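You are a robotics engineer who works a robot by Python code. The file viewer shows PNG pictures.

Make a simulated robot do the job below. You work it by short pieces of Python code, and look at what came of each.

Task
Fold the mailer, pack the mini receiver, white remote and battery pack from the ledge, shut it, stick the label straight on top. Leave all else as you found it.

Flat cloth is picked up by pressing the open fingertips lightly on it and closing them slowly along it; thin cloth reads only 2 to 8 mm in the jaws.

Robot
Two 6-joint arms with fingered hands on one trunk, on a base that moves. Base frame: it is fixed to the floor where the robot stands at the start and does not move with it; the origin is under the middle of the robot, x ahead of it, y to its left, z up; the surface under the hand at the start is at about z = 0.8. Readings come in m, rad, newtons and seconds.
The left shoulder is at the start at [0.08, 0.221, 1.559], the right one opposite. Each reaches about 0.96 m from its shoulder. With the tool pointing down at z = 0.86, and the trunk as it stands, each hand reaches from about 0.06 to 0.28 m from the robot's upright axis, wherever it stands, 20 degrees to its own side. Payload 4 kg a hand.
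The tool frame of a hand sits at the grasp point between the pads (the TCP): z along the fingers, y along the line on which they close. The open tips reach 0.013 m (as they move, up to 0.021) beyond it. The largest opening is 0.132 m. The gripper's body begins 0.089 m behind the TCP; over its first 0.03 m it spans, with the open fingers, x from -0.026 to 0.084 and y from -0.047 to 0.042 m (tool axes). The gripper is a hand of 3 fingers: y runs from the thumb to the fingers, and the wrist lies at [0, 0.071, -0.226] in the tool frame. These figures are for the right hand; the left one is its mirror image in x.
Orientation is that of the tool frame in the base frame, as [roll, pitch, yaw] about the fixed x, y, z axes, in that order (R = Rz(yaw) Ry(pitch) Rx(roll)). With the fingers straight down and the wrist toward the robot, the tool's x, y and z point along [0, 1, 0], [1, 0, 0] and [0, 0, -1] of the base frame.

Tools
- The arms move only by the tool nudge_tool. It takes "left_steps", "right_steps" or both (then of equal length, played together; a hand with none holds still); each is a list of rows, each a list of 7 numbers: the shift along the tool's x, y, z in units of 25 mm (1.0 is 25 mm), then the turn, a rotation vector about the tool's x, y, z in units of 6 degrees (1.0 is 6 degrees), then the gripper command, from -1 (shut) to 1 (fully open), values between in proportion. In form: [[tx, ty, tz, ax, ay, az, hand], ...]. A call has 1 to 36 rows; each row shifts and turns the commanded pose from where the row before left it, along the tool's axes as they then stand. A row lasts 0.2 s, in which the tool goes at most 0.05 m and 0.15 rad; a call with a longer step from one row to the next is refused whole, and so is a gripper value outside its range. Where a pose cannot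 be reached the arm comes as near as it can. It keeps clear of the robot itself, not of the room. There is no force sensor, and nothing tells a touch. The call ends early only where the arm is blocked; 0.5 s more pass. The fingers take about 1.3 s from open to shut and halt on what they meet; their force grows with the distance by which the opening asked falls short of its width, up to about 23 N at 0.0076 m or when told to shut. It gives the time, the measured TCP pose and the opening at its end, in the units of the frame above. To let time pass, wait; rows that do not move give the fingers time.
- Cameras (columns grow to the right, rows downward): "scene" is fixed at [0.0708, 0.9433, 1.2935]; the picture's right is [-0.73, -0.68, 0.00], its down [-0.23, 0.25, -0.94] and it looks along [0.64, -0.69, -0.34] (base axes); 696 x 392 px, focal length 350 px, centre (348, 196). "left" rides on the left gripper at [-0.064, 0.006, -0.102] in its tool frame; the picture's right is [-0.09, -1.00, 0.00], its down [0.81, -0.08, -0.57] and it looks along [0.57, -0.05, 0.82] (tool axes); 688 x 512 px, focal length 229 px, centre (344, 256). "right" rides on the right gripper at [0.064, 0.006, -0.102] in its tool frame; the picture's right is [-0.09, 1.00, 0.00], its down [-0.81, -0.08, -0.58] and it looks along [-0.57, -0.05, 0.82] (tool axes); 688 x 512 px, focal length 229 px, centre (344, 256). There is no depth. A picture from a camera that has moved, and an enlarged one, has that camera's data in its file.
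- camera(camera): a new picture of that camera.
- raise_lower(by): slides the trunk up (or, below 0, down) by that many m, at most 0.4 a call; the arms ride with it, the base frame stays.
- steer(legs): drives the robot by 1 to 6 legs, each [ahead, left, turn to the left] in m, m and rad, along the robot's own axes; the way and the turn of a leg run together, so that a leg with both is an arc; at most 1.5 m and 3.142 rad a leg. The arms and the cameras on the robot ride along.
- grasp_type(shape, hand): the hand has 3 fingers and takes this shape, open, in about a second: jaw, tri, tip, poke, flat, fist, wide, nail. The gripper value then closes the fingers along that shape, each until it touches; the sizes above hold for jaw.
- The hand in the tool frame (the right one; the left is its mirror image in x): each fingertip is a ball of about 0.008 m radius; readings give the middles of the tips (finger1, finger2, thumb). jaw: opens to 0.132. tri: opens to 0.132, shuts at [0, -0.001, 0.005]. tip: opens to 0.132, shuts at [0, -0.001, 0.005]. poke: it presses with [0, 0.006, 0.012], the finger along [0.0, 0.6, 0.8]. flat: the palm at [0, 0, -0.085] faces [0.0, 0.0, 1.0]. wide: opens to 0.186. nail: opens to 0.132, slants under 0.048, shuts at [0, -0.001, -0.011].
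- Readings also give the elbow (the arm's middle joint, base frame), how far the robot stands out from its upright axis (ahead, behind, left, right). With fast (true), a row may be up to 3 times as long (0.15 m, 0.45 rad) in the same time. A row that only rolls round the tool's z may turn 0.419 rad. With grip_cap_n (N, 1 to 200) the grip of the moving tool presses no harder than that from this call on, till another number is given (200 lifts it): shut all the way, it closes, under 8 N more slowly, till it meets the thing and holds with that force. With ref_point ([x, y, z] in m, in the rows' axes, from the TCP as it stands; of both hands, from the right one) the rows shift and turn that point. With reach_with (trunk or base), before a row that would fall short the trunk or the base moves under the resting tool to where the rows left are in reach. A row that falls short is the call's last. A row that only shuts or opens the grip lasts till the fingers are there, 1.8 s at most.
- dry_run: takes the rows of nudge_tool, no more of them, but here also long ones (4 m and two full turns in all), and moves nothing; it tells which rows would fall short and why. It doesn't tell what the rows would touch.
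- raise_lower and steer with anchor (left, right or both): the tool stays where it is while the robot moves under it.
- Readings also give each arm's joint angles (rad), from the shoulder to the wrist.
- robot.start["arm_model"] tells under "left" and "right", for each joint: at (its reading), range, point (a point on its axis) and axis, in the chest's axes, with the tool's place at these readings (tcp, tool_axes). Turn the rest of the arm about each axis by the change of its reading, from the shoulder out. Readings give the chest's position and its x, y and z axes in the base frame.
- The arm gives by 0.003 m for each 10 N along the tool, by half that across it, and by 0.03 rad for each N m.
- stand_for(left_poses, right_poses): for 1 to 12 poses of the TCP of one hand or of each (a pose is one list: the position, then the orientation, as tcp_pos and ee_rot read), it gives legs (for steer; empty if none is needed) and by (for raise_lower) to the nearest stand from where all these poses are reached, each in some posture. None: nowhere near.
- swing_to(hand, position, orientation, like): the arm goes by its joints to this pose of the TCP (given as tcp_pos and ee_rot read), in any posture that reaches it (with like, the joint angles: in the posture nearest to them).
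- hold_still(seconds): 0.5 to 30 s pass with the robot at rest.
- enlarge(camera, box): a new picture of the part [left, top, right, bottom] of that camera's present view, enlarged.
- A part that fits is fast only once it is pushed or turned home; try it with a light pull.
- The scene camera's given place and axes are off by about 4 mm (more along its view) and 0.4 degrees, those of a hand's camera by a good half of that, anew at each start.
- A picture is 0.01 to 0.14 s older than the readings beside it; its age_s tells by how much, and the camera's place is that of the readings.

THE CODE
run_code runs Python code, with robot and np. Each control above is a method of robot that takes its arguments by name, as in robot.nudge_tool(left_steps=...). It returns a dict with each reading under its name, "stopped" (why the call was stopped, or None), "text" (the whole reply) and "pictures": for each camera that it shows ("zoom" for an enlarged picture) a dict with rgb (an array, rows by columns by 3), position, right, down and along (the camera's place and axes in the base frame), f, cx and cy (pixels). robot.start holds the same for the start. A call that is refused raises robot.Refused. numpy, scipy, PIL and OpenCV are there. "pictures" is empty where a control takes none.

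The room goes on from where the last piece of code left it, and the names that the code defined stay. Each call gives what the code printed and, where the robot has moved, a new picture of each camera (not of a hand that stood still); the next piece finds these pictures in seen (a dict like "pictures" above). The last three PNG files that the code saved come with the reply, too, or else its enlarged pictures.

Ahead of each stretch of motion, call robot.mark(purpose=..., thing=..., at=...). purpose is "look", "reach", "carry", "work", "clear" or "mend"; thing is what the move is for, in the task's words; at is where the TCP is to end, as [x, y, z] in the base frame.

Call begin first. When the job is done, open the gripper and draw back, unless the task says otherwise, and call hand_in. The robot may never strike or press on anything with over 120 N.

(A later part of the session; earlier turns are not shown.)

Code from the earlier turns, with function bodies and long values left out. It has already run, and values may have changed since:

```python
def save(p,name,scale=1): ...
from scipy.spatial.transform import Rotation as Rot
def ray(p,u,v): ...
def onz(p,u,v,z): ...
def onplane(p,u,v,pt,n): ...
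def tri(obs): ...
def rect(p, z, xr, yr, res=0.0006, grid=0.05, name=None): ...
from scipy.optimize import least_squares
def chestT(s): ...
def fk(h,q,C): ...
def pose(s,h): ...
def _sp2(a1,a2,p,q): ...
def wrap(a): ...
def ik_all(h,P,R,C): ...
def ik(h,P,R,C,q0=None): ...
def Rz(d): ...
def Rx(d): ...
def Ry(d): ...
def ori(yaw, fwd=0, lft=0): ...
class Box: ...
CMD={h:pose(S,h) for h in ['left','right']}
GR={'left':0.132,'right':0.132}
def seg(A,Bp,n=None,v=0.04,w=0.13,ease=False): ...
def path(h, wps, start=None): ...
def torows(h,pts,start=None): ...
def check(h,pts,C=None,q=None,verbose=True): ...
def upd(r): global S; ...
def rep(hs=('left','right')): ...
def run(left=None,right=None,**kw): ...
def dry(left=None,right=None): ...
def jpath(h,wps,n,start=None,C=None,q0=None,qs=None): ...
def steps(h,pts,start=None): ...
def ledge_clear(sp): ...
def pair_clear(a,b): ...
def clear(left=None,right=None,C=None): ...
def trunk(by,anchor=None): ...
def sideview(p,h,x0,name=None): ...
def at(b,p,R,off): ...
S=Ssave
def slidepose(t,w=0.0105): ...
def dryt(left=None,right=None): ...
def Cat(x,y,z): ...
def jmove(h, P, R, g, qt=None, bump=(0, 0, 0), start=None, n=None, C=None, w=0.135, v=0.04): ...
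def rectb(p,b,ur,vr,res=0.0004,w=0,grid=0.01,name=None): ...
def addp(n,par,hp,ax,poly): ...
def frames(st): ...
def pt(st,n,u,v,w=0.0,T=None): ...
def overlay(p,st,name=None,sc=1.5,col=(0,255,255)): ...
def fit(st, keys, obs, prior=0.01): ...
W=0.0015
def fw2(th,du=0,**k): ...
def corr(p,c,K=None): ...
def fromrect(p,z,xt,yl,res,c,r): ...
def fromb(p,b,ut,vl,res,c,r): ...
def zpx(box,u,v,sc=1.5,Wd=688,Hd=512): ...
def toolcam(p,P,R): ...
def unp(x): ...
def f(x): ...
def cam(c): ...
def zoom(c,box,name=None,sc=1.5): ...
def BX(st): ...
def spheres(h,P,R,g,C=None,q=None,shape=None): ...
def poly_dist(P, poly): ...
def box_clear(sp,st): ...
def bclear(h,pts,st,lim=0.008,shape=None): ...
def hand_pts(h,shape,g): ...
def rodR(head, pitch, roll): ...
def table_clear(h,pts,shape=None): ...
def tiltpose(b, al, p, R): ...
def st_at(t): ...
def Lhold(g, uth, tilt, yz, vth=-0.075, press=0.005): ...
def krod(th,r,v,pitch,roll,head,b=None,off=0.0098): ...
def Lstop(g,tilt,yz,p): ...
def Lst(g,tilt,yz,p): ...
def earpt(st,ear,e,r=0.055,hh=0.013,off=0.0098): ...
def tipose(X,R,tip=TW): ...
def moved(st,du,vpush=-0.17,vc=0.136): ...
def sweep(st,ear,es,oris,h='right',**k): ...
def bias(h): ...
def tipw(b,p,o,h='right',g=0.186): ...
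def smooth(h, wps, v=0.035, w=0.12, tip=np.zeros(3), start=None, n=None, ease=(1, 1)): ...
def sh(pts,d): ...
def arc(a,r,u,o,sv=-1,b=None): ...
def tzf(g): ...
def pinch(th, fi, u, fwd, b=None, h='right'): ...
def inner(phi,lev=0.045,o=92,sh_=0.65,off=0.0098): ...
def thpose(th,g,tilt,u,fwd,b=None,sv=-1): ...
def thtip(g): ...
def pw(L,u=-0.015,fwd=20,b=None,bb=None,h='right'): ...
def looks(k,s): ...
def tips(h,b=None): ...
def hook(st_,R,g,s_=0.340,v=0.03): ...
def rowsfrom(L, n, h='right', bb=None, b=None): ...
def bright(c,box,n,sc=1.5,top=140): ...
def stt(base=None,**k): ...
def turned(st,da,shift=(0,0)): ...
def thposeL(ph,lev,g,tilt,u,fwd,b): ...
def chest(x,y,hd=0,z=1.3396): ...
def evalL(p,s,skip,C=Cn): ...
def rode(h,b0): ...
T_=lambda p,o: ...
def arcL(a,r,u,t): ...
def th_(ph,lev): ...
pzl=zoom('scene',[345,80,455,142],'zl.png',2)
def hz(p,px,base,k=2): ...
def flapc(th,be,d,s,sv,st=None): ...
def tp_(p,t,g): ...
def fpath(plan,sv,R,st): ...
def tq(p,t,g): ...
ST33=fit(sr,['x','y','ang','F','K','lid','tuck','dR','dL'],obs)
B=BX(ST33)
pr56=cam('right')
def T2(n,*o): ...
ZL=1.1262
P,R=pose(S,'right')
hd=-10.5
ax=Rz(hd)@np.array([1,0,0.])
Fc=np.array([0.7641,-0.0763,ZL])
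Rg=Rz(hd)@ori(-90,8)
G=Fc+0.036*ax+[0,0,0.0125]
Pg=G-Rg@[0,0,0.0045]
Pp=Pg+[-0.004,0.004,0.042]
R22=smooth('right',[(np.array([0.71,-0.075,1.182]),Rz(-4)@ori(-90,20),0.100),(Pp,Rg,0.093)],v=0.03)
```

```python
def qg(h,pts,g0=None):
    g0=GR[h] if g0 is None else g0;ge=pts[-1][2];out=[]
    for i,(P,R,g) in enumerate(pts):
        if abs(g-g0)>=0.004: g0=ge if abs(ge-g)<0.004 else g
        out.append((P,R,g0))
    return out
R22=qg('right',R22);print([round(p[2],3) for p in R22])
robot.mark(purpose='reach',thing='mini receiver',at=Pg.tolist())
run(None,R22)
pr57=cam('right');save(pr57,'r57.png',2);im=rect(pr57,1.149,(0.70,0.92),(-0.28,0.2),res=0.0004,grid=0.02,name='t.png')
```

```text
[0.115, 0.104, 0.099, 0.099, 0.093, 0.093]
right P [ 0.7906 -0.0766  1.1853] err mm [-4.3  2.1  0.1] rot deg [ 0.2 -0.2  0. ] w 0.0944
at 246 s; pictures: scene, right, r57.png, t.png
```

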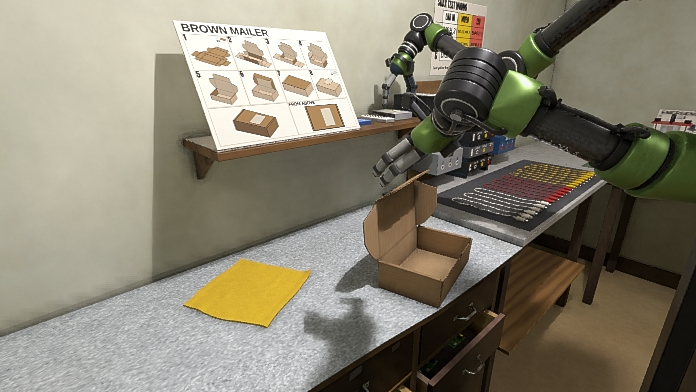

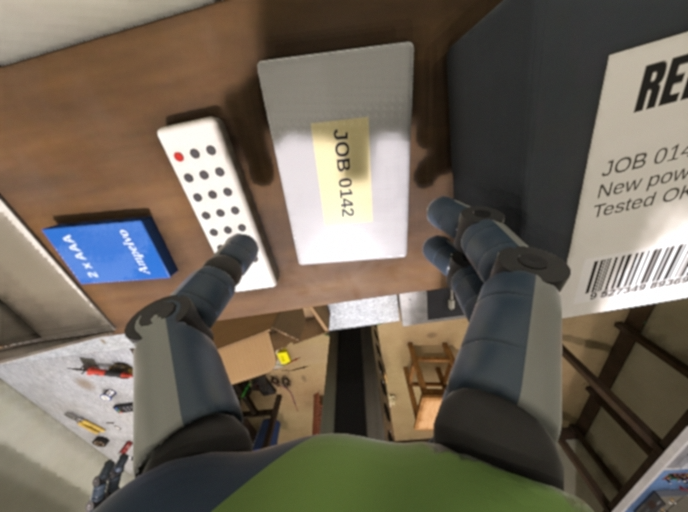

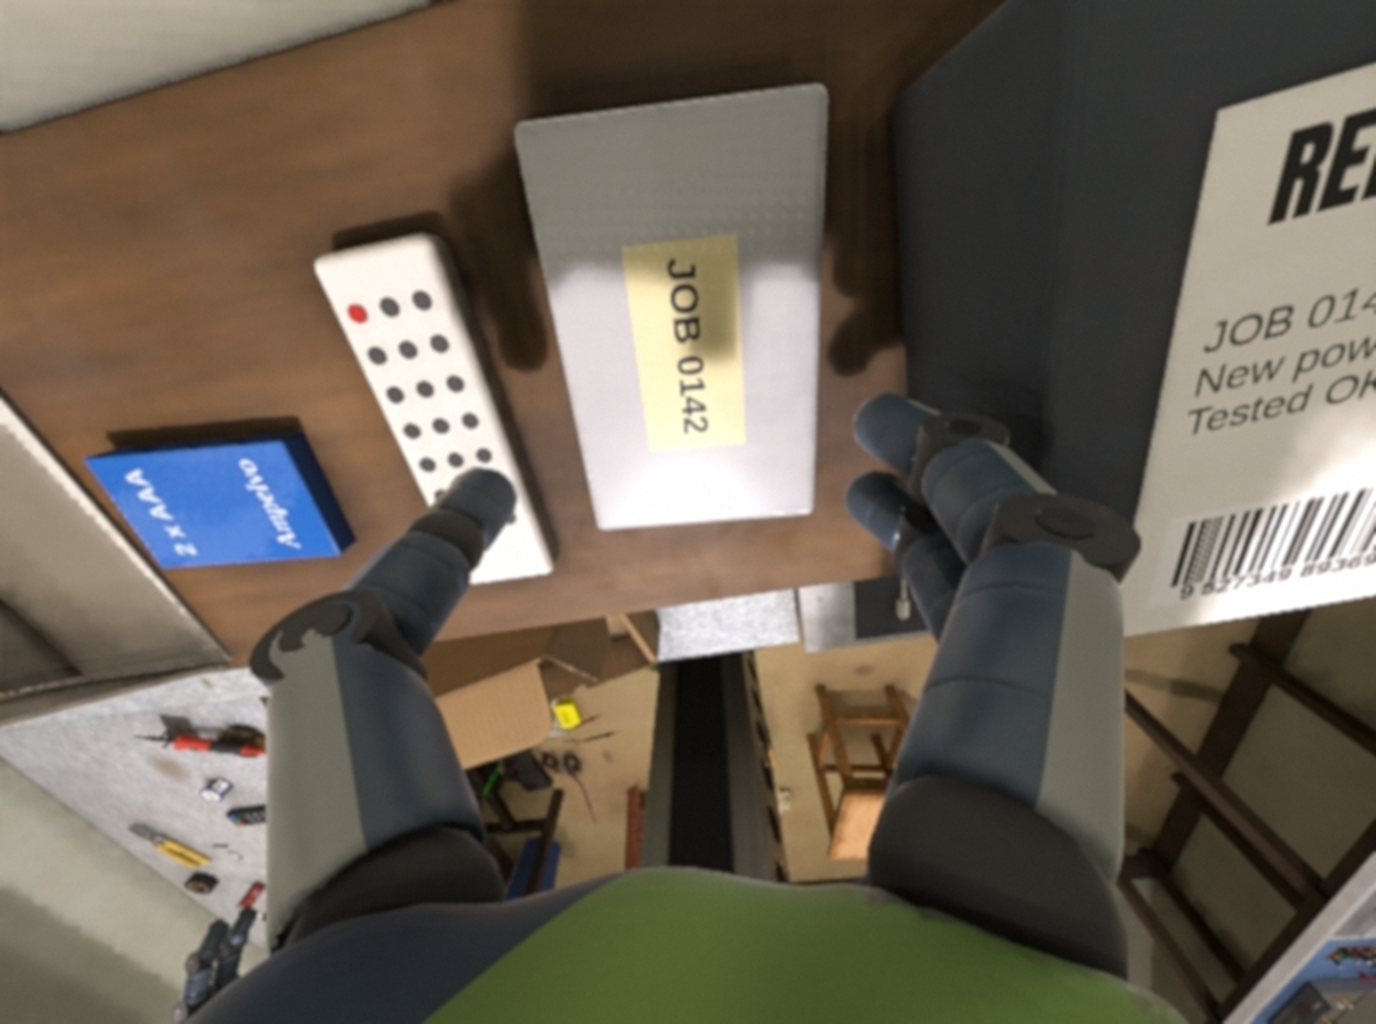

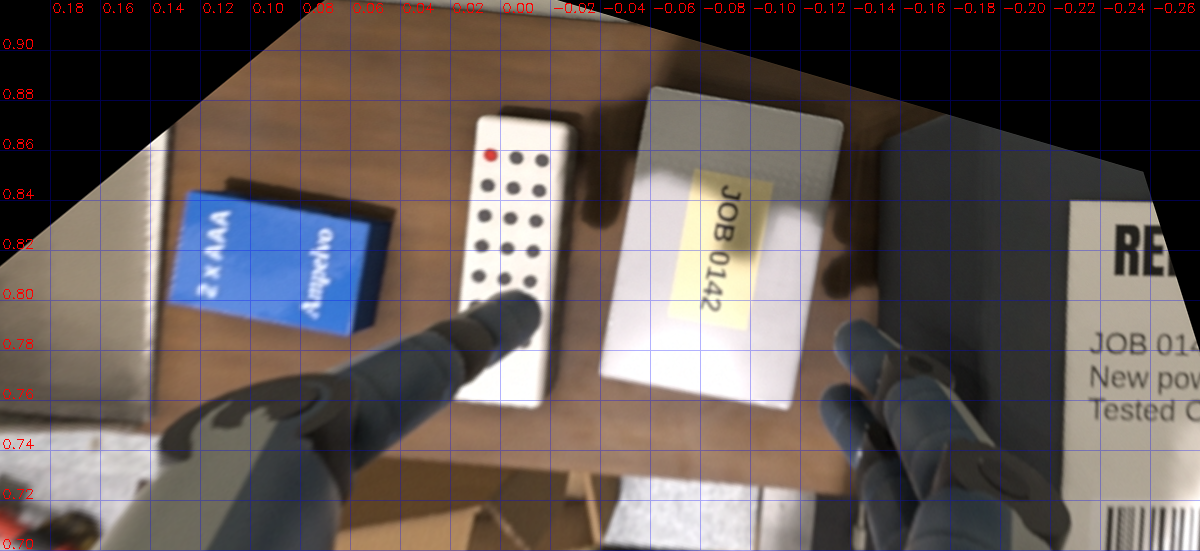

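```python
T2('rec FL',(pr57,598,530),(pr56,496,90),(pzl,636,428));T2('rec FR',(pr57,812,515),(pr56,766,112),(pzl,846,402))
T2('rec BL',(pr57,516,122),(pzl,349,386));T2('rec BR',(pr57,828,83),(pzl,552,365))
T2('rem red',(pr57,358,313),(pzl,257,450));T2('rem btn',(pr57,484,455),(pr56,394,1));T2('bat FR',(pr57,341,557),(pr56,171,117),(pzl,330,513));T2('bat BR',(pr57,284,438),(pzl,205,490))
def O(n,p,z,*px): X=np.array([onz(p,u/2,v/2,z) for u,v in px]);print(n,X[:,:2].round(4).tolist());return X
def box4(X):
    c=X.mean(0);a=(X[2]+X[3]-X[0]-X[1])/2;b=(X[1]+X[2]-X[0]-X[3])/2
    print('  centre',c.round(4),'len %.4f wid %.4f hd %.1f %.1f'%(np.linalg.norm(a),np.linalg.norm(b),np.degrees(np.arctan2(a[1],a[0])),np.degrees(np.arctan2(b[1],b[0]))+90));return c
rec=O('rec',pr57,1.1475,(598,530),(812,515),(828,83),(516,122));crec=box4(rec)
rem=O('rem',pr57,1.137,(472,585),(553,574),(440,230),(311,258));crem=box4(rem)
bat=O('bat',pr57,1.1373,(163,569),(341,557),(284,438),(85,459));cbat=box4(bat)
O('blk',pr57,ZL,(897,100),(908,395));O('label',pr57,1.1994,(1218,108),(1376,63),(1141,490),(1126,636),(1376,594))
O('stand',pr57,ZL+0.002,(0,392),(232,660));O('wall',pr57,ZL,(0,131),(440,0))
tips('right',Box(0,0,0,0))
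```

```text
rec FL [ 0.7707 -0.0381  1.1485] [1.1 0.8 0.7]
rec FR [ 0.7566 -0.115   1.1497] [0.6 0.9 0.7]
rec BL [ 0.8866 -0.0607  1.1487] [0.7 0.7]
rec BR [ 0.8719 -0.137   1.1495] [0.7 0.7]
rem red [0.8602 0.0107 1.1396] [0.8 0.8]
rem btn [ 0.8058 -0.0057  1.1404] [1.2 1.2]
bat FR [0.7814 0.0753 1.1371] [1.6 1.1 0.8]
bat BR [0.8316 0.0645 1.1366] [1.2 1.2]
rec [[0.7694, -0.0385], [0.7549, -0.1156], [0.8719, -0.138], [0.8864, -0.0609]]
  centre [ 0.8206 -0.0883  1.1475] len 0.1191 wid 0.0784 hd -10.8 -10.7
rem [[0.7536, 0.0273], [0.7498, -0.0086], [0.873, -0.0255], [0.8775, 0.0168]]
  centre [0.8135 0.0025 1.137 ] len 0.1243 wid 0.0393 hd -6.3 -6.0
bat [[0.7957, 0.1512], [0.7808, 0.0733], [0.8308, 0.0626], [0.8443, 0.1415]]
  centre [0.8129 0.1072 1.1373] len 0.0503 wid 0.0797 hd -11.7 -10.2
blk [[0.8675, -0.1622], [0.7823, -0.1595]]
label [[0.8398, -0.1824], [0.8391, -0.2042], [0.7711, -0.1806], [0.7265, -0.183], [0.7255, -0.2399]]
stand [[0.8744, 0.1639], [0.739, 0.1739]]
wall [[0.9345, 0.0941], [0.9223, -0.0474]]
right 0.0944 [[0.7929, -0.132, 1.1818], [0.7703, -0.1278, 1.1772], [0.8014, -0.0208, 1.1809]]
at 246 s; pictures: none, as the robot has not moved
```

```python
bR=pose(S,'right')[0]-CMD['right'][0];print(bR)
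hd=-10.8;ax=Rz(hd)@np.array([1,0,0.]);Rg=Rz(hd)@ori(-90,8)
crec=np.array([0.8211,-0.0879,ZL]);G=crec-0.023*ax+[0,0,0.013];Pg=G-Rg@[0,0,0.0045]
R23=smooth('right',[(Pg-bR+[-0.001,0,0.02],Rg,0.093),(Pg-bR,Rg,0.093)],v=0.014)
R23+=[(Pg-bR,Rg,0.055)]*2
robot.mark(purpose='reach',thing='mini receiver',at=Pg.tolist())
run(None,R23,grip_cap_n=15);tips('right',Box(0,0,0,0));Pgm,Rgm=pose(S,'right')
w_=S['right_gripper_width']
if 0.07<w_<0.086:
    robot.mark(purpose='carry',thing='mini receiver',at=(Pg+[-0.02,0.004,0.035]).tolist())
    R24=smooth('right',[(Pg-bR+[-0.002,0.0005,0.014],Rg,0.055),(Pg-bR+[-0.025,0.006,0.035],Rg,0.055)],v=0.016,ease=(1,0));run(None,R24)
pr58=cam('right');save(pr58,'r58.png',2);pz=zoom('scene',[345,70,455,142],'z58.png',2)
```

```text
[-0.0043  0.0021  0.0001]
right P [ 0.8003 -0.0844  1.1437] err mm [-1.9  1.2  0.2] rot deg [ 0.2 -0.2  0.3] w 0.0734
right 0.0734 [[0.8047, -0.131, 1.14], [0.7809, -0.127, 1.137], [0.8096, -0.0382, 1.1399]]
right P [ 0.7759 -0.0783  1.1785] err mm [-1.3  1.3 -0. ] rot deg [ 0.2 -0.2  0.3] w 0.0734
at 250 s; pictures: scene, right, r58.png, z58.png
```

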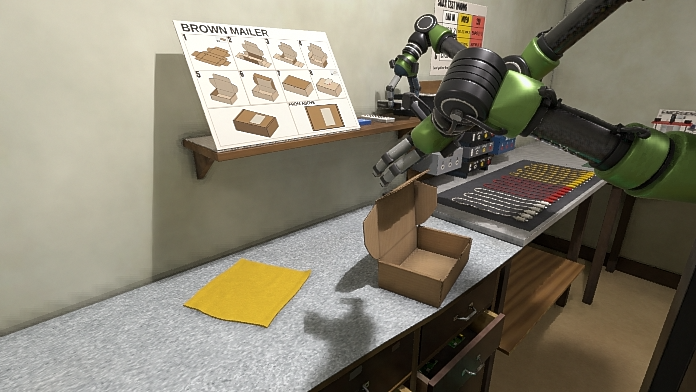

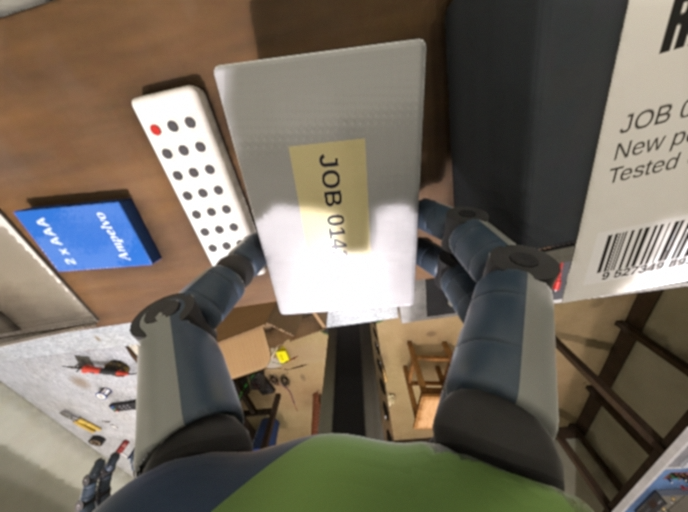

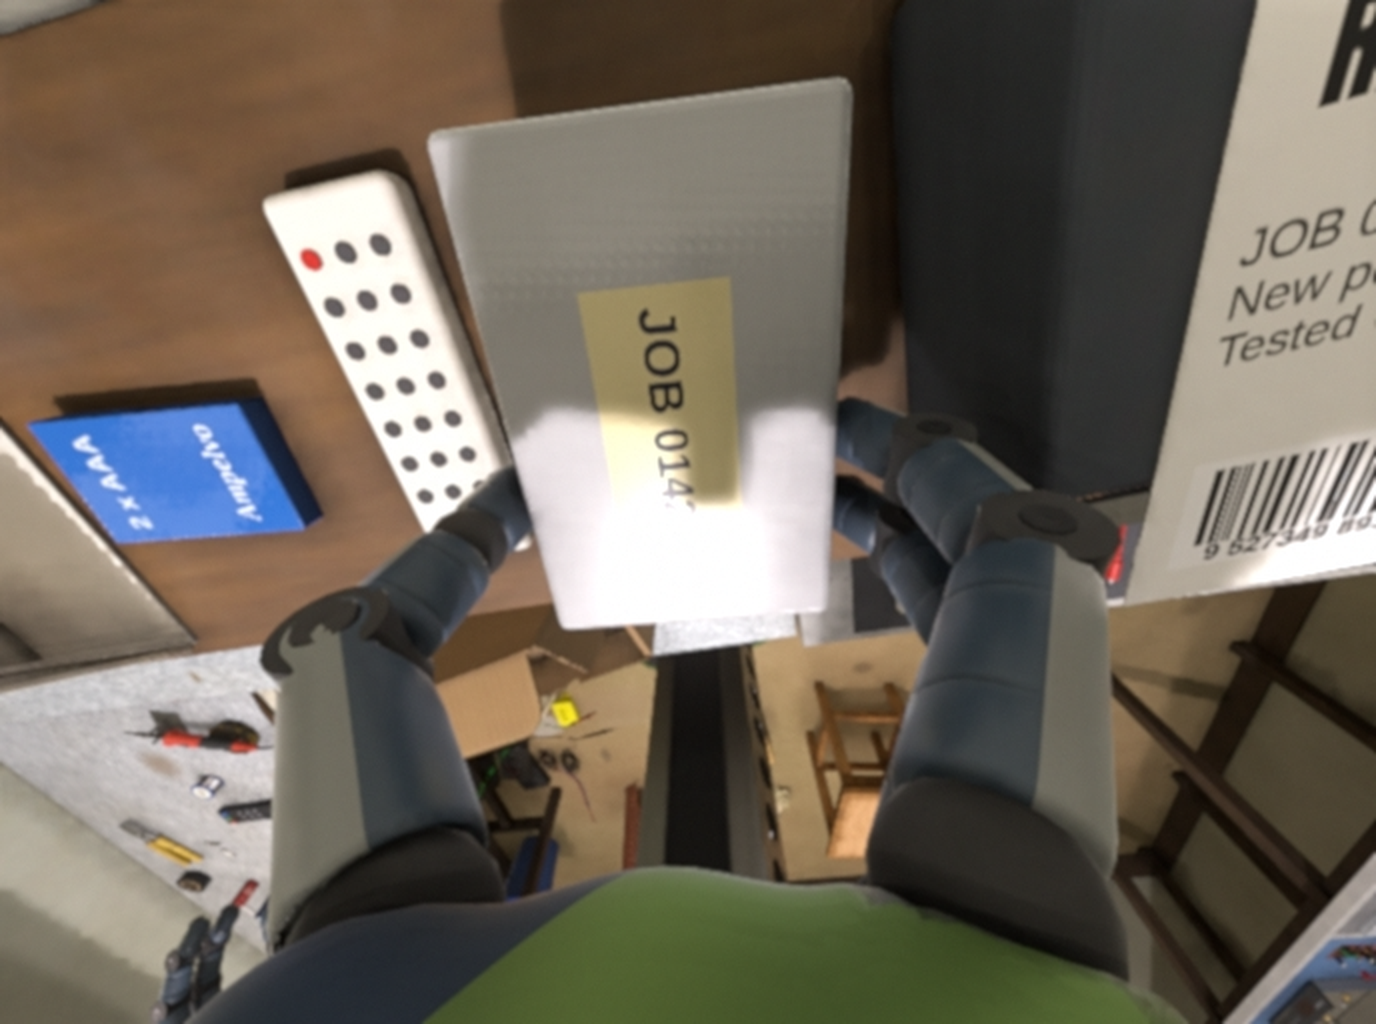

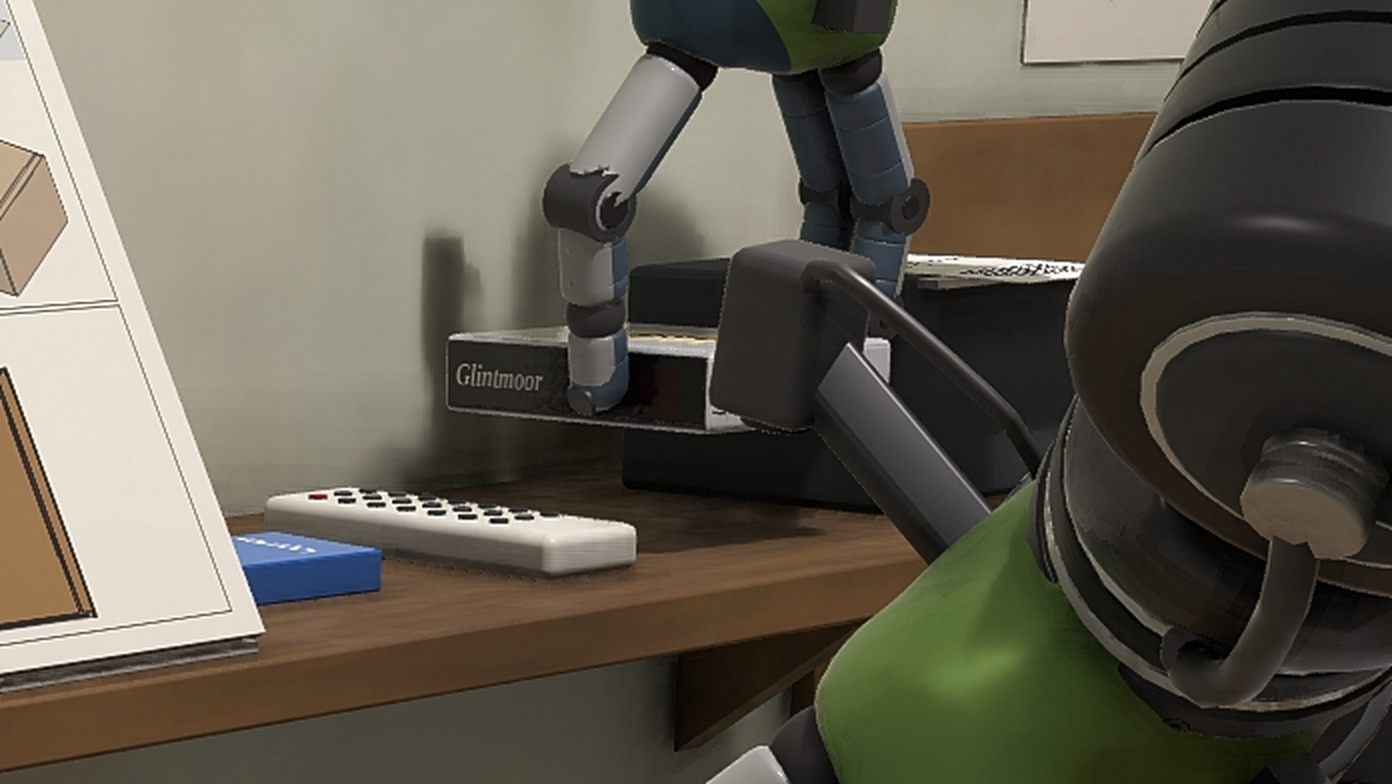

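```python
def fitobj(c0,R0,obs):
    def f(x):
        R=Rot.from_rotvec(x[3:]).as_matrix()@R0;return np.concatenate([np.cross(c0+x[:3]+R@np.array(m)-ray(p,u/2,v/2)[0],ray(p,u/2,v/2)[1])*1000 for p,m,(u,v) in obs])
    so=least_squares(f,np.zeros(6));x=so.x;R=Rot.from_rotvec(x[3:]).as_matrix()@R0
    print('c',(c0+x[:3]).round(4),'rpy',Rot.from_matrix(R).as_euler('xyz',degrees=True).round(1),'res',np.linalg.norm(so.fun.reshape(-1,3),axis=1).round(1));return c0+x[:3],R
a,b,h_=0.059,0.039,0.0115
P,R=pose(S,'right')
c,Ro=fitobj(np.array([0.797,-0.082,1.172]),Rz(hd),[(pr58,(-a,b,h_),(561,630)),(pr58,(-a,-b,h_),(826,611)),(pr58,(a,-b,h_),(852,75)),(pr58,(a,b,h_),(427,133)),(pz,(a,b,h_),(448,335)),(pz,(a,b,-h_),(448,410)),(pz,(-a,b,-h_),(706,432)),(pz,(-a,-b,h_),(891,339))])
OB=dict(c=R.T@(c-P),R=R.T@Ro,h=np.array([a,b,h_]))
def opose(b_,p,Rloc=np.eye(3)):
    C,Rw=b_.pose(p,Rloc);Rt=Rw@OB['R'].T;return C-Rt@OB['c'],Rt
def osph(P,R):
    hh=OB['h'];g_=np.array([[x,y,z] for x in np.linspace(-1,1,9) for y in np.linspace(-1,1,5) for z in (-1,1)])*hh
    return np.c_[P+(OB['c']+g_@OB['R'].T)@R.T,np.full(len(g_),0.0005)]
def oclear(pts,st,lim=0.015):
    best={}
    for i,(P,R,g) in enumerate(pts):
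        for n,(d,k) in box_clear(osph(P,R),st).items():
            if d<best.get(n,(9,))[0]: best[n]=(d,i)
    print('obj near:',{n:'%.0fmm row%d'%(d*1000,i) for n,(d,i) in best.items() if d<lim},'ledge %.3f'%min(ledge_clear(osph(P,R)) for P,R,g in pts))
g=0.055;v0=-0.033
wp=[(np.array([0.68,-0.05,1.185]),Rz(-4)@ori(-90,15),g),(np.array([0.55,0.04,1.165]),Rz(4)@ori(-90,20),g),(*opose(B,(-0.042,v0-0.01,0.285),Ry(-10)),g),(*opose(B,(-0.04,v0,0.20),Ry(-10)),g),(*opose(B,(-0.022,v0,0.135),Ry(-8)),g),(*opose(B,(0.0,v0,0.09),Ry(-4)),g)]
R25=smooth('right',wp,v=0.042,ease=(0,1));check('right',R25);bclear('right',[(p,r,0.076) for p,r,g_ in R25],ST33,lim=0.025);oclear(R25,ST33,0.025);clear(None,R25)
Pf,Rf=opose(B,(0.003,v0,0.0115));bclear('right',[(Pf,Rf,0.09)],ST33,lim=0.025);print(ik('right',Pf,Rf,chestT(S)),B.inv(Pf),dryt(None,R25))
```

```text
c [ 0.7955 -0.0808  1.1739] rpy [  0.5   1.2 -10.5] res [0.2 0.5 0.2 0.7 0.4 0.1 0.3 0.3]
right rows 17 min margin 0.05 at 3 max dq 0.19 q end [-0.33 -0.16  0.    1.64  0.66 -1.1   1.63]
right near: {'tuck': '20mm row15 sph4'}
obj near: {'F': '21mm row16', 'K': '23mm row16', 'lid': '21mm row16', 'tuck': '23mm row11'} ledge 0.036
clear ledgeL,ledgeR,pair,zL,zR [0.278 0.034 0.137 1.088 0.851] at [ 0  0 11  0 16]
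right near: {'base': '-2mm row0 sph24', 'eFR': '12mm row0 sph20', 'eKR': '18mm row0 sph9', 'oR': '16mm row0 sph20', 'sR': '10mm row0 sph11', 'iR': '9mm row0 sph20'}
(array([-0.3156, -0.0525,  0.    ,  1.2966,  0.7433, -0.995 ,  1.4935]), np.float64(0.5167993495125583)) [-0.0168 -0.0341  0.0158] every row is in reach
at 250 s; pictures: scene
```

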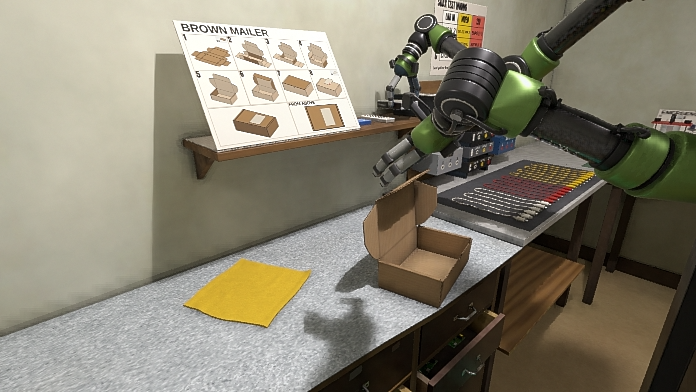

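```python
wp[0]=(np.array([0.68,-0.05,1.185]),Rz(-4)@ori(-90,19),g);wp[1]=(np.array([0.55,0.04,1.165]),Rz(4)@ori(-90,25),g);wp[2]=(*opose(B,(-0.042,v0-0.01,0.285),Ry(-13)),g)
R25=smooth('right',wp,v=0.04,ease=(1,1));check('right',R25);oclear(R25,ST33,0.025)
d=dryt(None,R25);print(d)
if 'short' not in d:
    robot.mark(purpose='carry',thing='mini receiver',at=Pf.tolist())
    run(None,R25);pz59,pr59,pl59=looks(59,ST33)
```

```text
right rows 18 min margin 0.10 at 3 max dq 0.22 q end [-0.33 -0.16  0.    1.64  0.66 -1.1   1.63]
obj near: {'F': '21mm row17', 'K': '23mm row17', 'lid': '21mm row17', 'tuck': '22mm row12'} ledge 0.034
every row is in reach
right P [0.4568 0.1762 0.8686] err mm [-3.8  1.9 -1.3] rot deg [ 0.1 -0.1  0.1] w 0.0732
at 255 s; pictures: scene, right, z59.png, r59.png, l59.png
```

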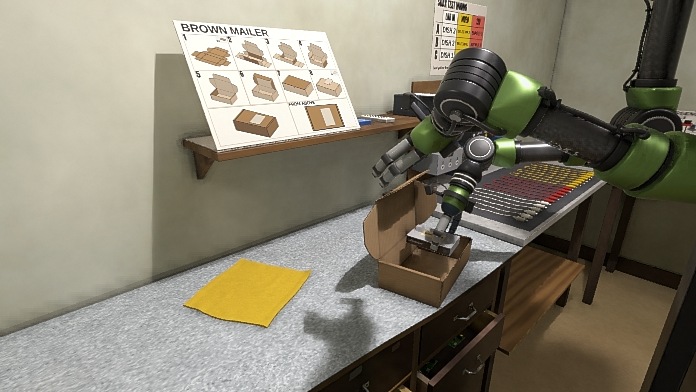

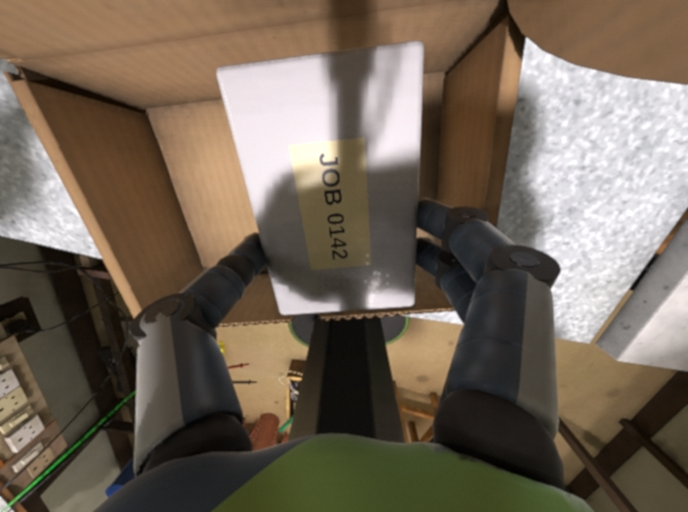

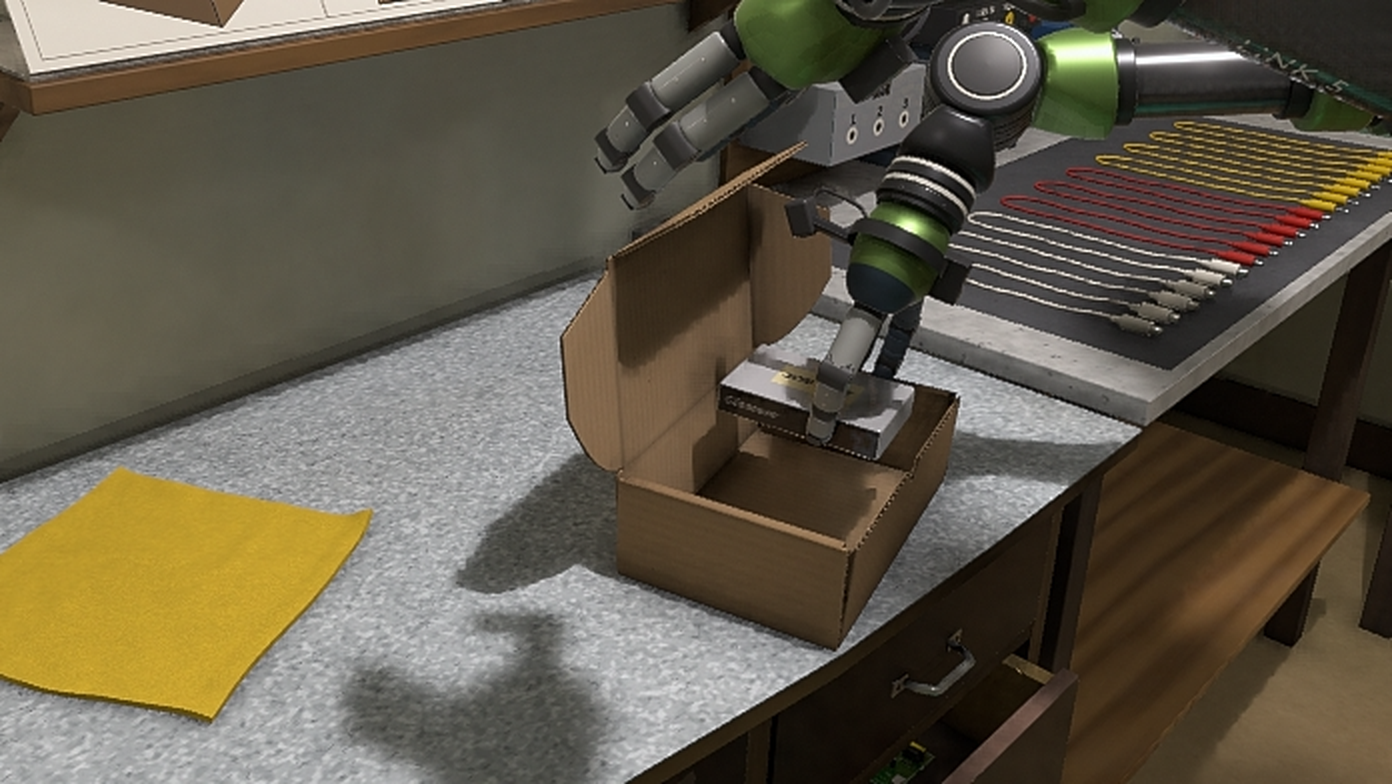

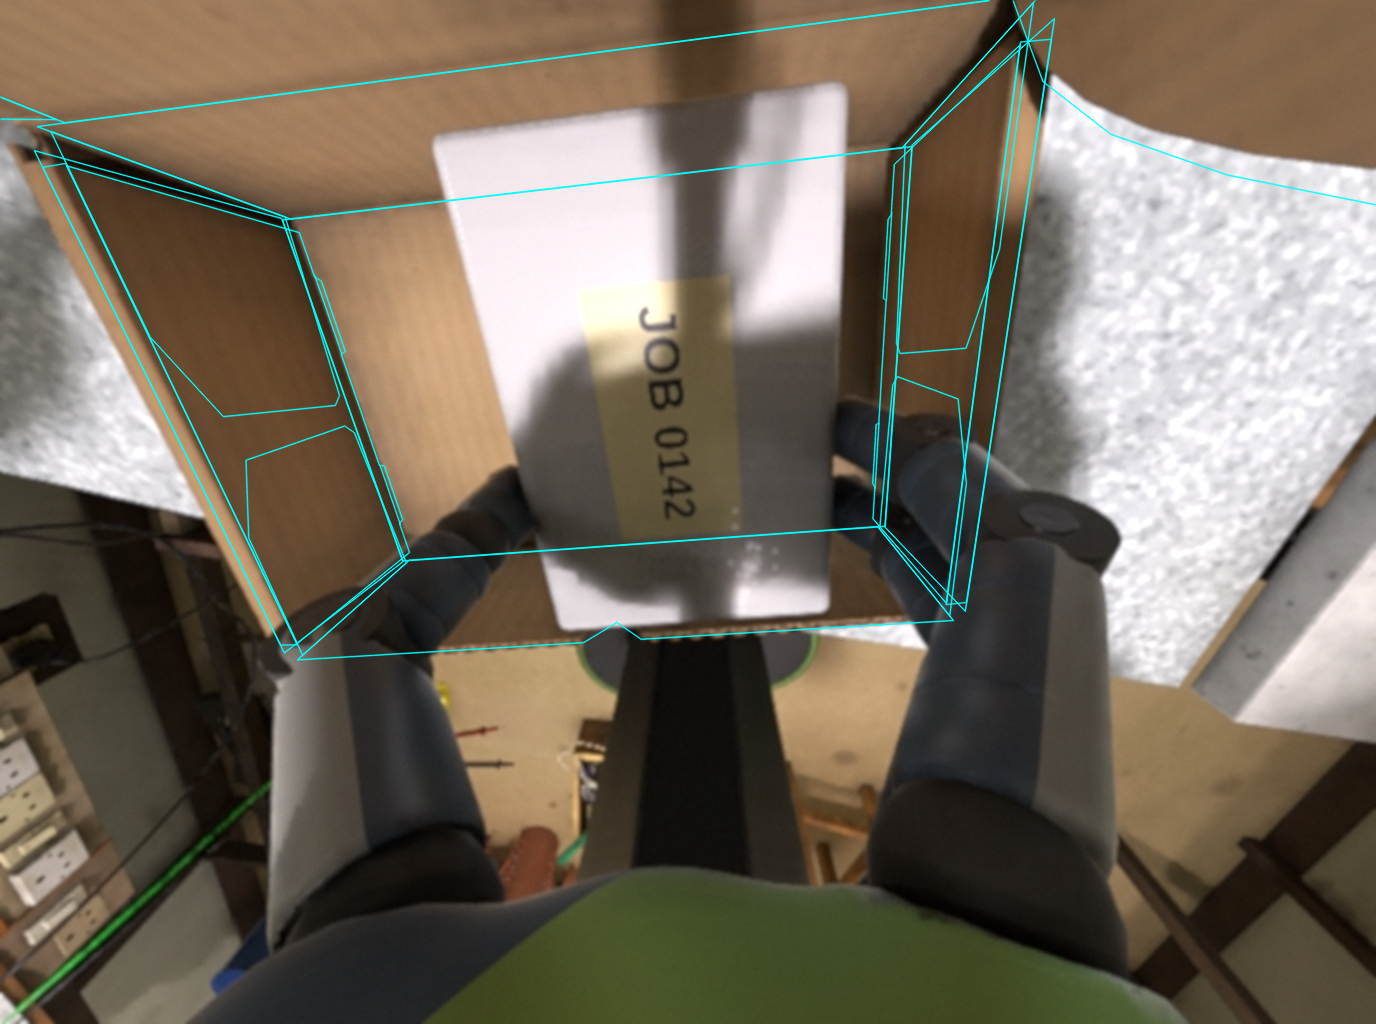

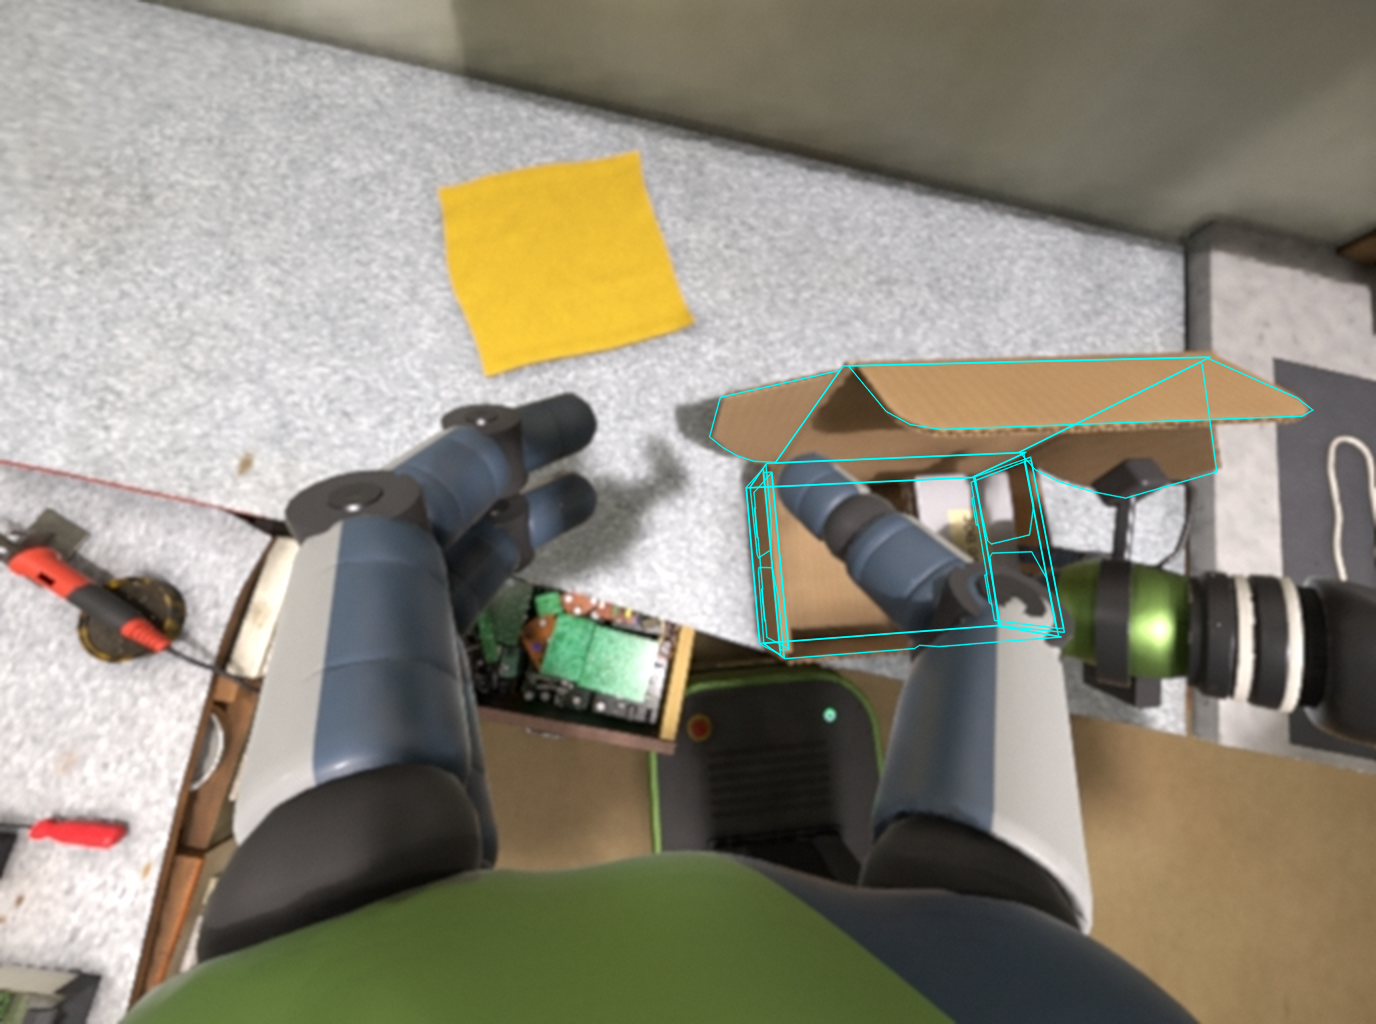

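```python
obs=[(pr59,2,'base',(0.075,0.1145,W),(292,219)),(pr59,2,'base',(0.075,-0.1145,W),(888,144)),(pr59,2,'oL',(0.077,0.196,0),(17,146)),(pr59,2,'oL',((0.077,0.196,-W),(-0.077,0.196,-W)),(207,520)),(pr59,2,'oR',((0.077,-0.196,-W),(-0.077,-0.196,-W)),(1000,400)),(pr59,2,'F',((-0.1495,0.1,0),(-0.1495,-0.1,0)),(500,647)),(pr59,2,'F',((-0.1495,0.1,0),(-0.1495,-0.1,0)),(870,621)),
(pz59,2,'oL',(-0.077,0.123,-W),(836,650)),(pz59,2,'oL',(0.077,0.123,-W),(618,572)),(pz59,2,'F',(-0.1495,-0.1195,0),(958,394))]
ST34=fit(ST33,['x','y','ang','F'],obs);B=BX(ST34)
bR=pose(S,'right')[0]-CMD['right'][0];v0=-0.037
Pf,Rf=opose(B,(0.004,v0,0.0112))
wp=[(*opose(B,(0.004,v0,0.045),Ry(-1.5)),g),(Pf,Rf,g)]
R26=smooth('right',sh(wp,-bR),v=0.02)
bclear('right',[(p+bR,r,0.086) for p,r,g_ in R26],ST34,lim=0.02);oclear(sh(R26[:-1],bR),ST34,0.02)
robot.mark(purpose='carry',thing='mini receiver',at=Pf.tolist())
run(None,R26);pr60=cam('right');overlay(pr60,ST34,'r60.png',2)
```

```text
{'x': 0.4757, 'y': 0.2118, 'ang': 10.4, 'F': 85.9} res mm [2.  0.5 2.1 1.5 0.4 0.7 0.5 1.4 1.9 2.1]
right near: {'base': '-3mm row4 sph24', 'eFR': '9mm row3 sph20', 'eKR': '15mm row4 sph9', 'oR': '12mm row3 sph20', 'sR': '5mm row3 sph11', 'iR': '5mm row3 sph20'}
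obj near: {'base': '9mm row3', 'F': '19mm row0', 'K': '12mm row3', 'lid': '18mm row1'} ledge 0.291
right P [0.4708 0.1712 0.7954] err mm [-0.1  1.6  1.7] rot deg [ 0.2 -0.6  0.3] w 0.0734
at 257 s; pictures: scene, right, r60.png
```

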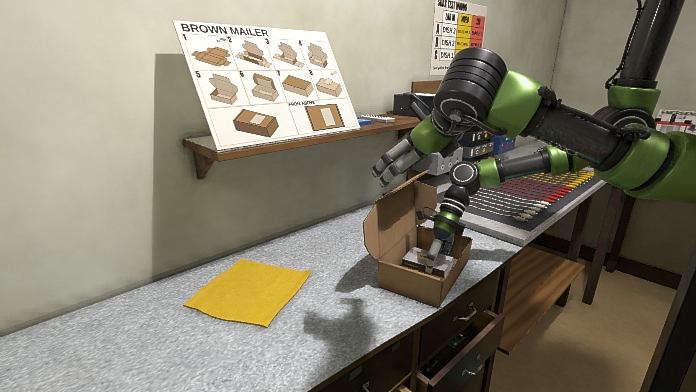

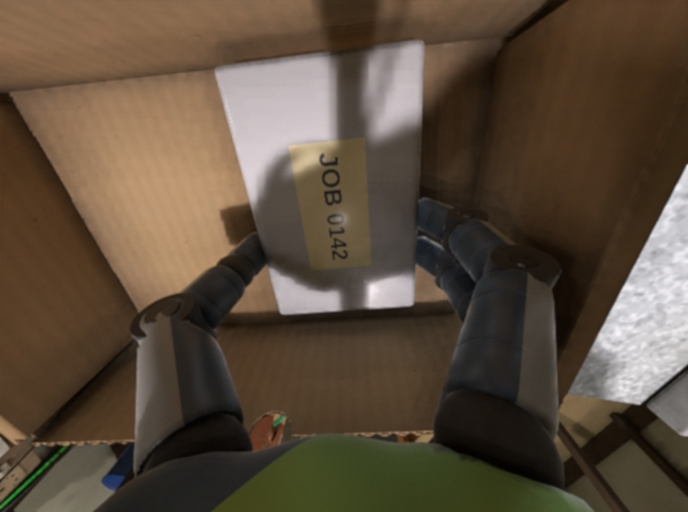

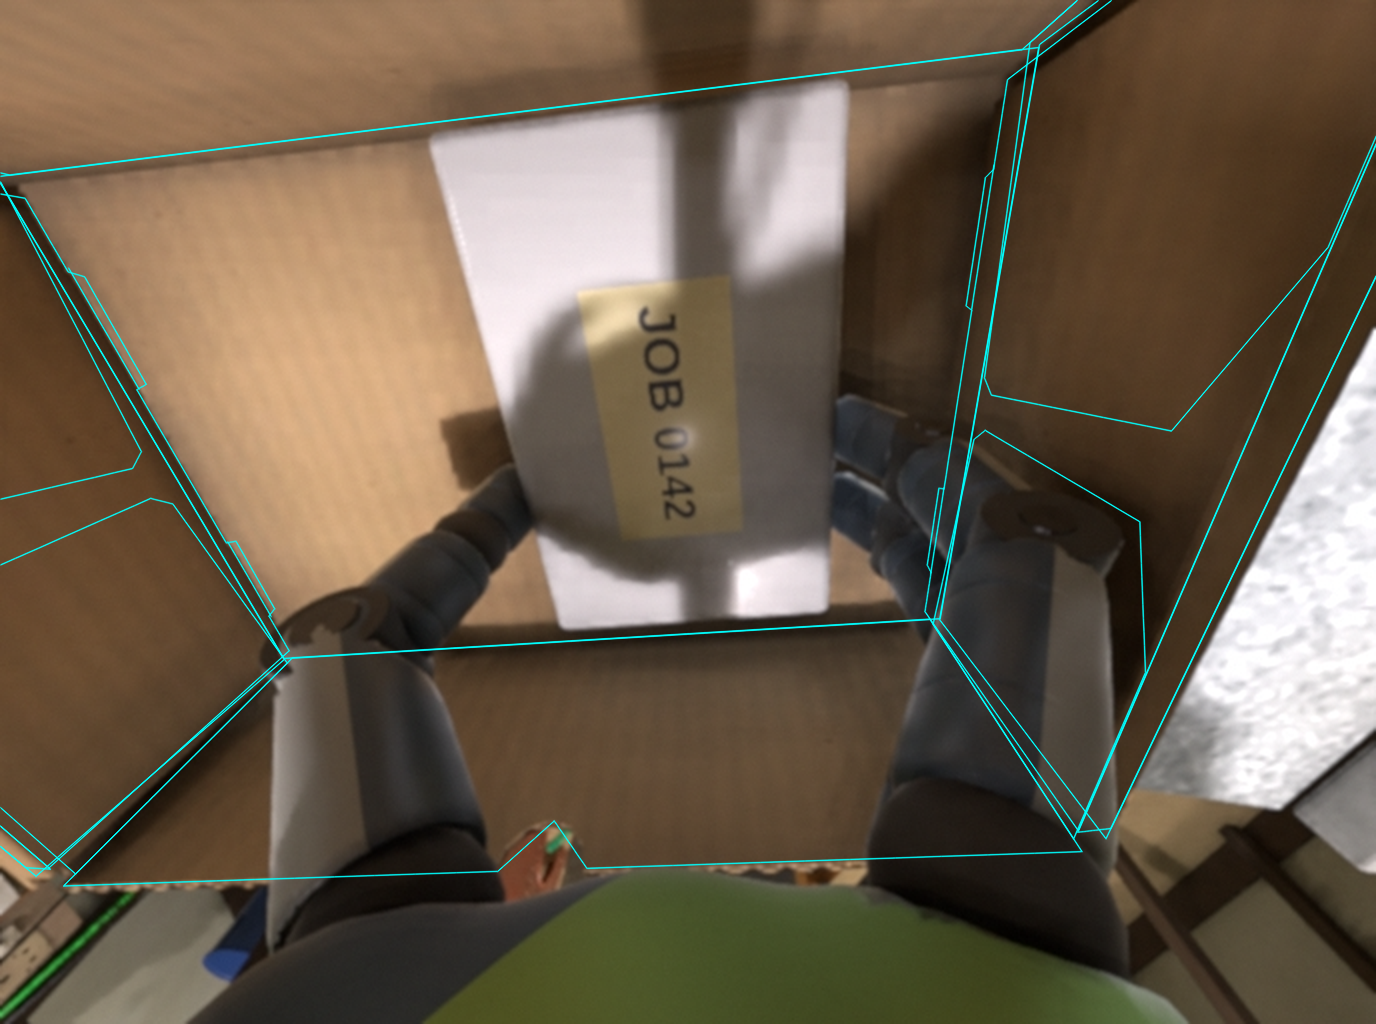

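```python
print(Pf,S['chest position']);tips('right')
zb=bright('left',[400,215,520,305],'zb.png',1.5,top=170);za=bright('scene',[390,230,470,290],'za.png',1.5,top=200)
```

```text
[0.467  0.1715 0.7925] [0.0335, 0.1512, 1.5368]
right 0.0734 [[0.001, -0.0839, 0.0154], [-0.023, -0.0845, 0.0116], [-0.0115, 0.0081, 0.0144]]
at 257 s; pictures: zb.png, za.png
```

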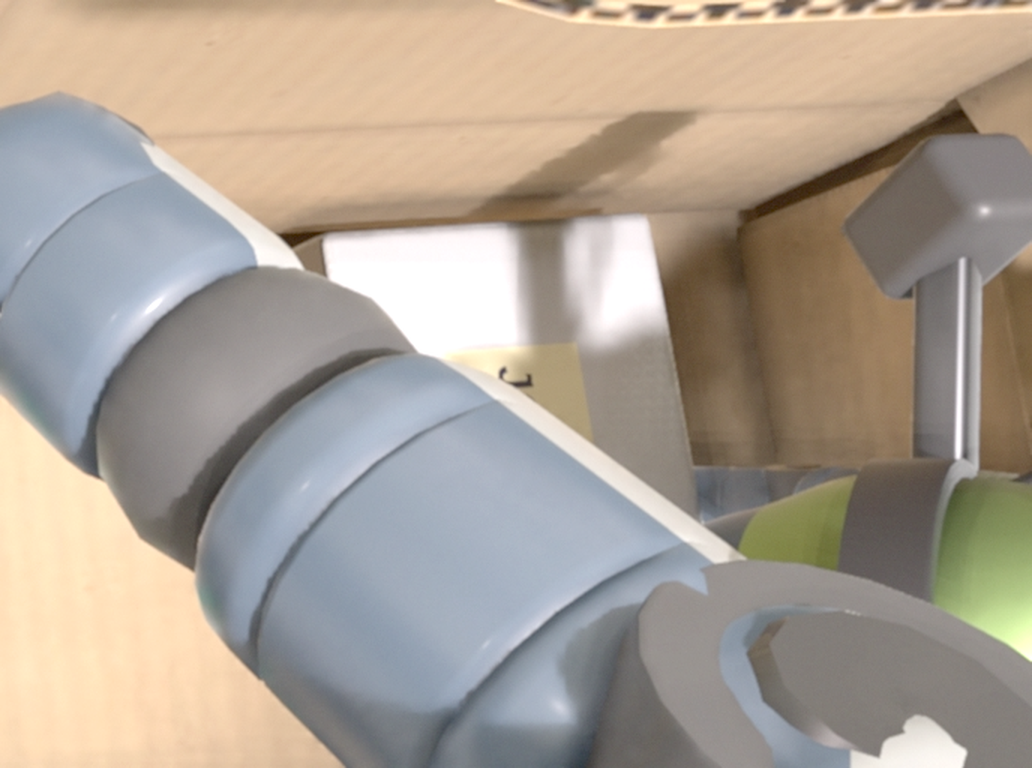

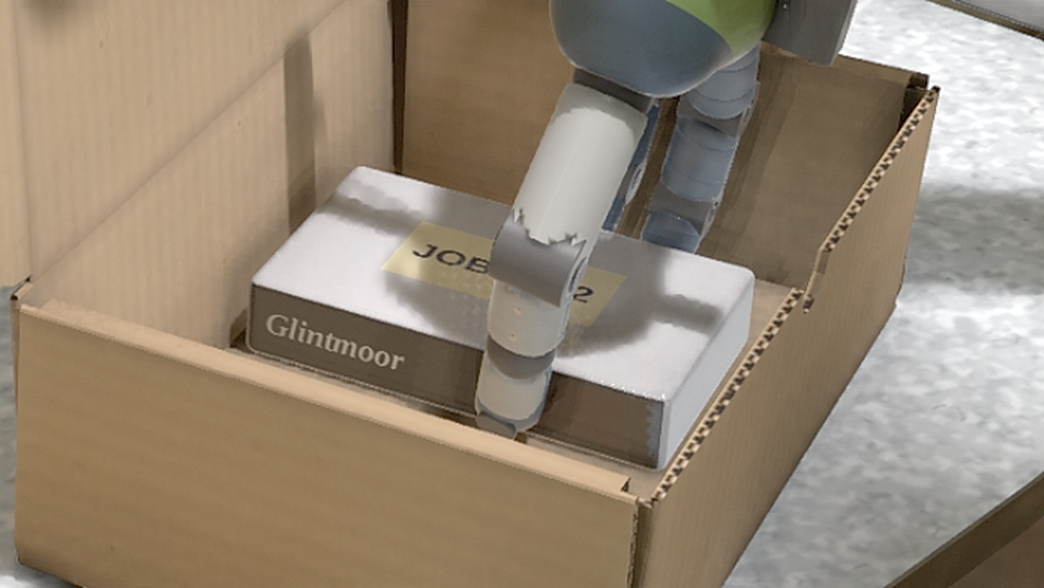

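```python
PR,RR=CMD['right'];Pd=PR-[0,0,0.0025]
R27=[(Pd,RR,g),(Pd,RR,g),(Pd,RR,0.088),(Pd+[0,0,0.002],RR,0.088)]
bb=np.array([-0.002,0.0015,0.0])
hd=-6.2;ax=Rz(hd)@np.array([1,0,0.]);Rg=Rz(hd)@ori(-90,2);crem=np.array([0.8135,0.003,ZL]);G=crem-0.018*ax+[0,0,0.0085];Pg=G-Rg@[0,0,0.0045]
wp=[(*opose(B,(0.003,v0+0.001,0.045),Ry(-1.5)),0.088),(*opose(B,(-0.004,v0+0.003,0.09),Ry(-5)),0.088),(*opose(B,(-0.024,v0,0.135),Ry(-9)),0.08),(*opose(B,(-0.035,v0-0.01,0.21),Ry(-11)),0.07),(*opose(B,(-0.015,v0-0.03,0.30),Ry(-14)),0.06),
(np.array([0.58,0.07,1.15]),Rz(2)@ori(-90,22),0.053),(np.array([0.71,0.02,1.172]),Rz(-3)@ori(-90,13),0.053),(Pg+[-0.004,0,0.026],Rg,0.053)]
R28=qg('right',smooth('right',sh(wp,-bb),v=0.042,start=R27[-1]),0.088)
check('right',R27+R28);bclear('right',sh(R28,bb),ST34,lim=0.02);clear(None,R28);print([round(p[2],3) for p in R28])
d=dryt(None,R27+R28);print(d)
if 'short' not in d:
    robot.mark(purpose='clear',thing='mini receiver',at=R27[-1][0].tolist());run(None,R27)
    robot.mark(purpose='reach',thing='white remote',at=Pg.tolist());run(None,R28)
    pr61=cam('right');save(pr61,'r61.png',2);pz61=zoom('scene',[290,130,510,345],'z61.png',2)
```

```text
right rows 22 min margin 0.17 at 18 max dq 0.28 q end [ 0.19  0.81  0.    1.11  0.71 -1.76  1.84]
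right near: {'base': '18mm row0 sph24', 'eFR': '11mm row0 sph19', 'eKR': '15mm row0 sph9', 'oR': '14mm row0 sph20', 'sR': '7mm row0 sph20', 'iR': '7mm row0 sph20'}
clear ledgeL,ledgeR,pair,zL,zR [0.278 0.018 0.15  1.088 0.795] at [ 0 17  6  0  0]
[0.088, 0.088, 0.088, 0.078, 0.073, 0.068, 0.064, 0.064, 0.058, 0.058, 0.058, 0.053, 0.053, 0.053, 0.053, 0.053, 0.053, 0.053]
every row is in reach
right P [0.47   0.1732 0.7949] err mm [-0.9  3.6  1.7] rot deg [ 0.2 -0.2  0.1] w 0.092
right P [0.791  0.006  1.1682] err mm [-2.4  2.5  3. ] rot deg [ 0.4 -0.3  0.1] w 0.0529
at 263 s; pictures: scene, right, r61.png, z61.png
```

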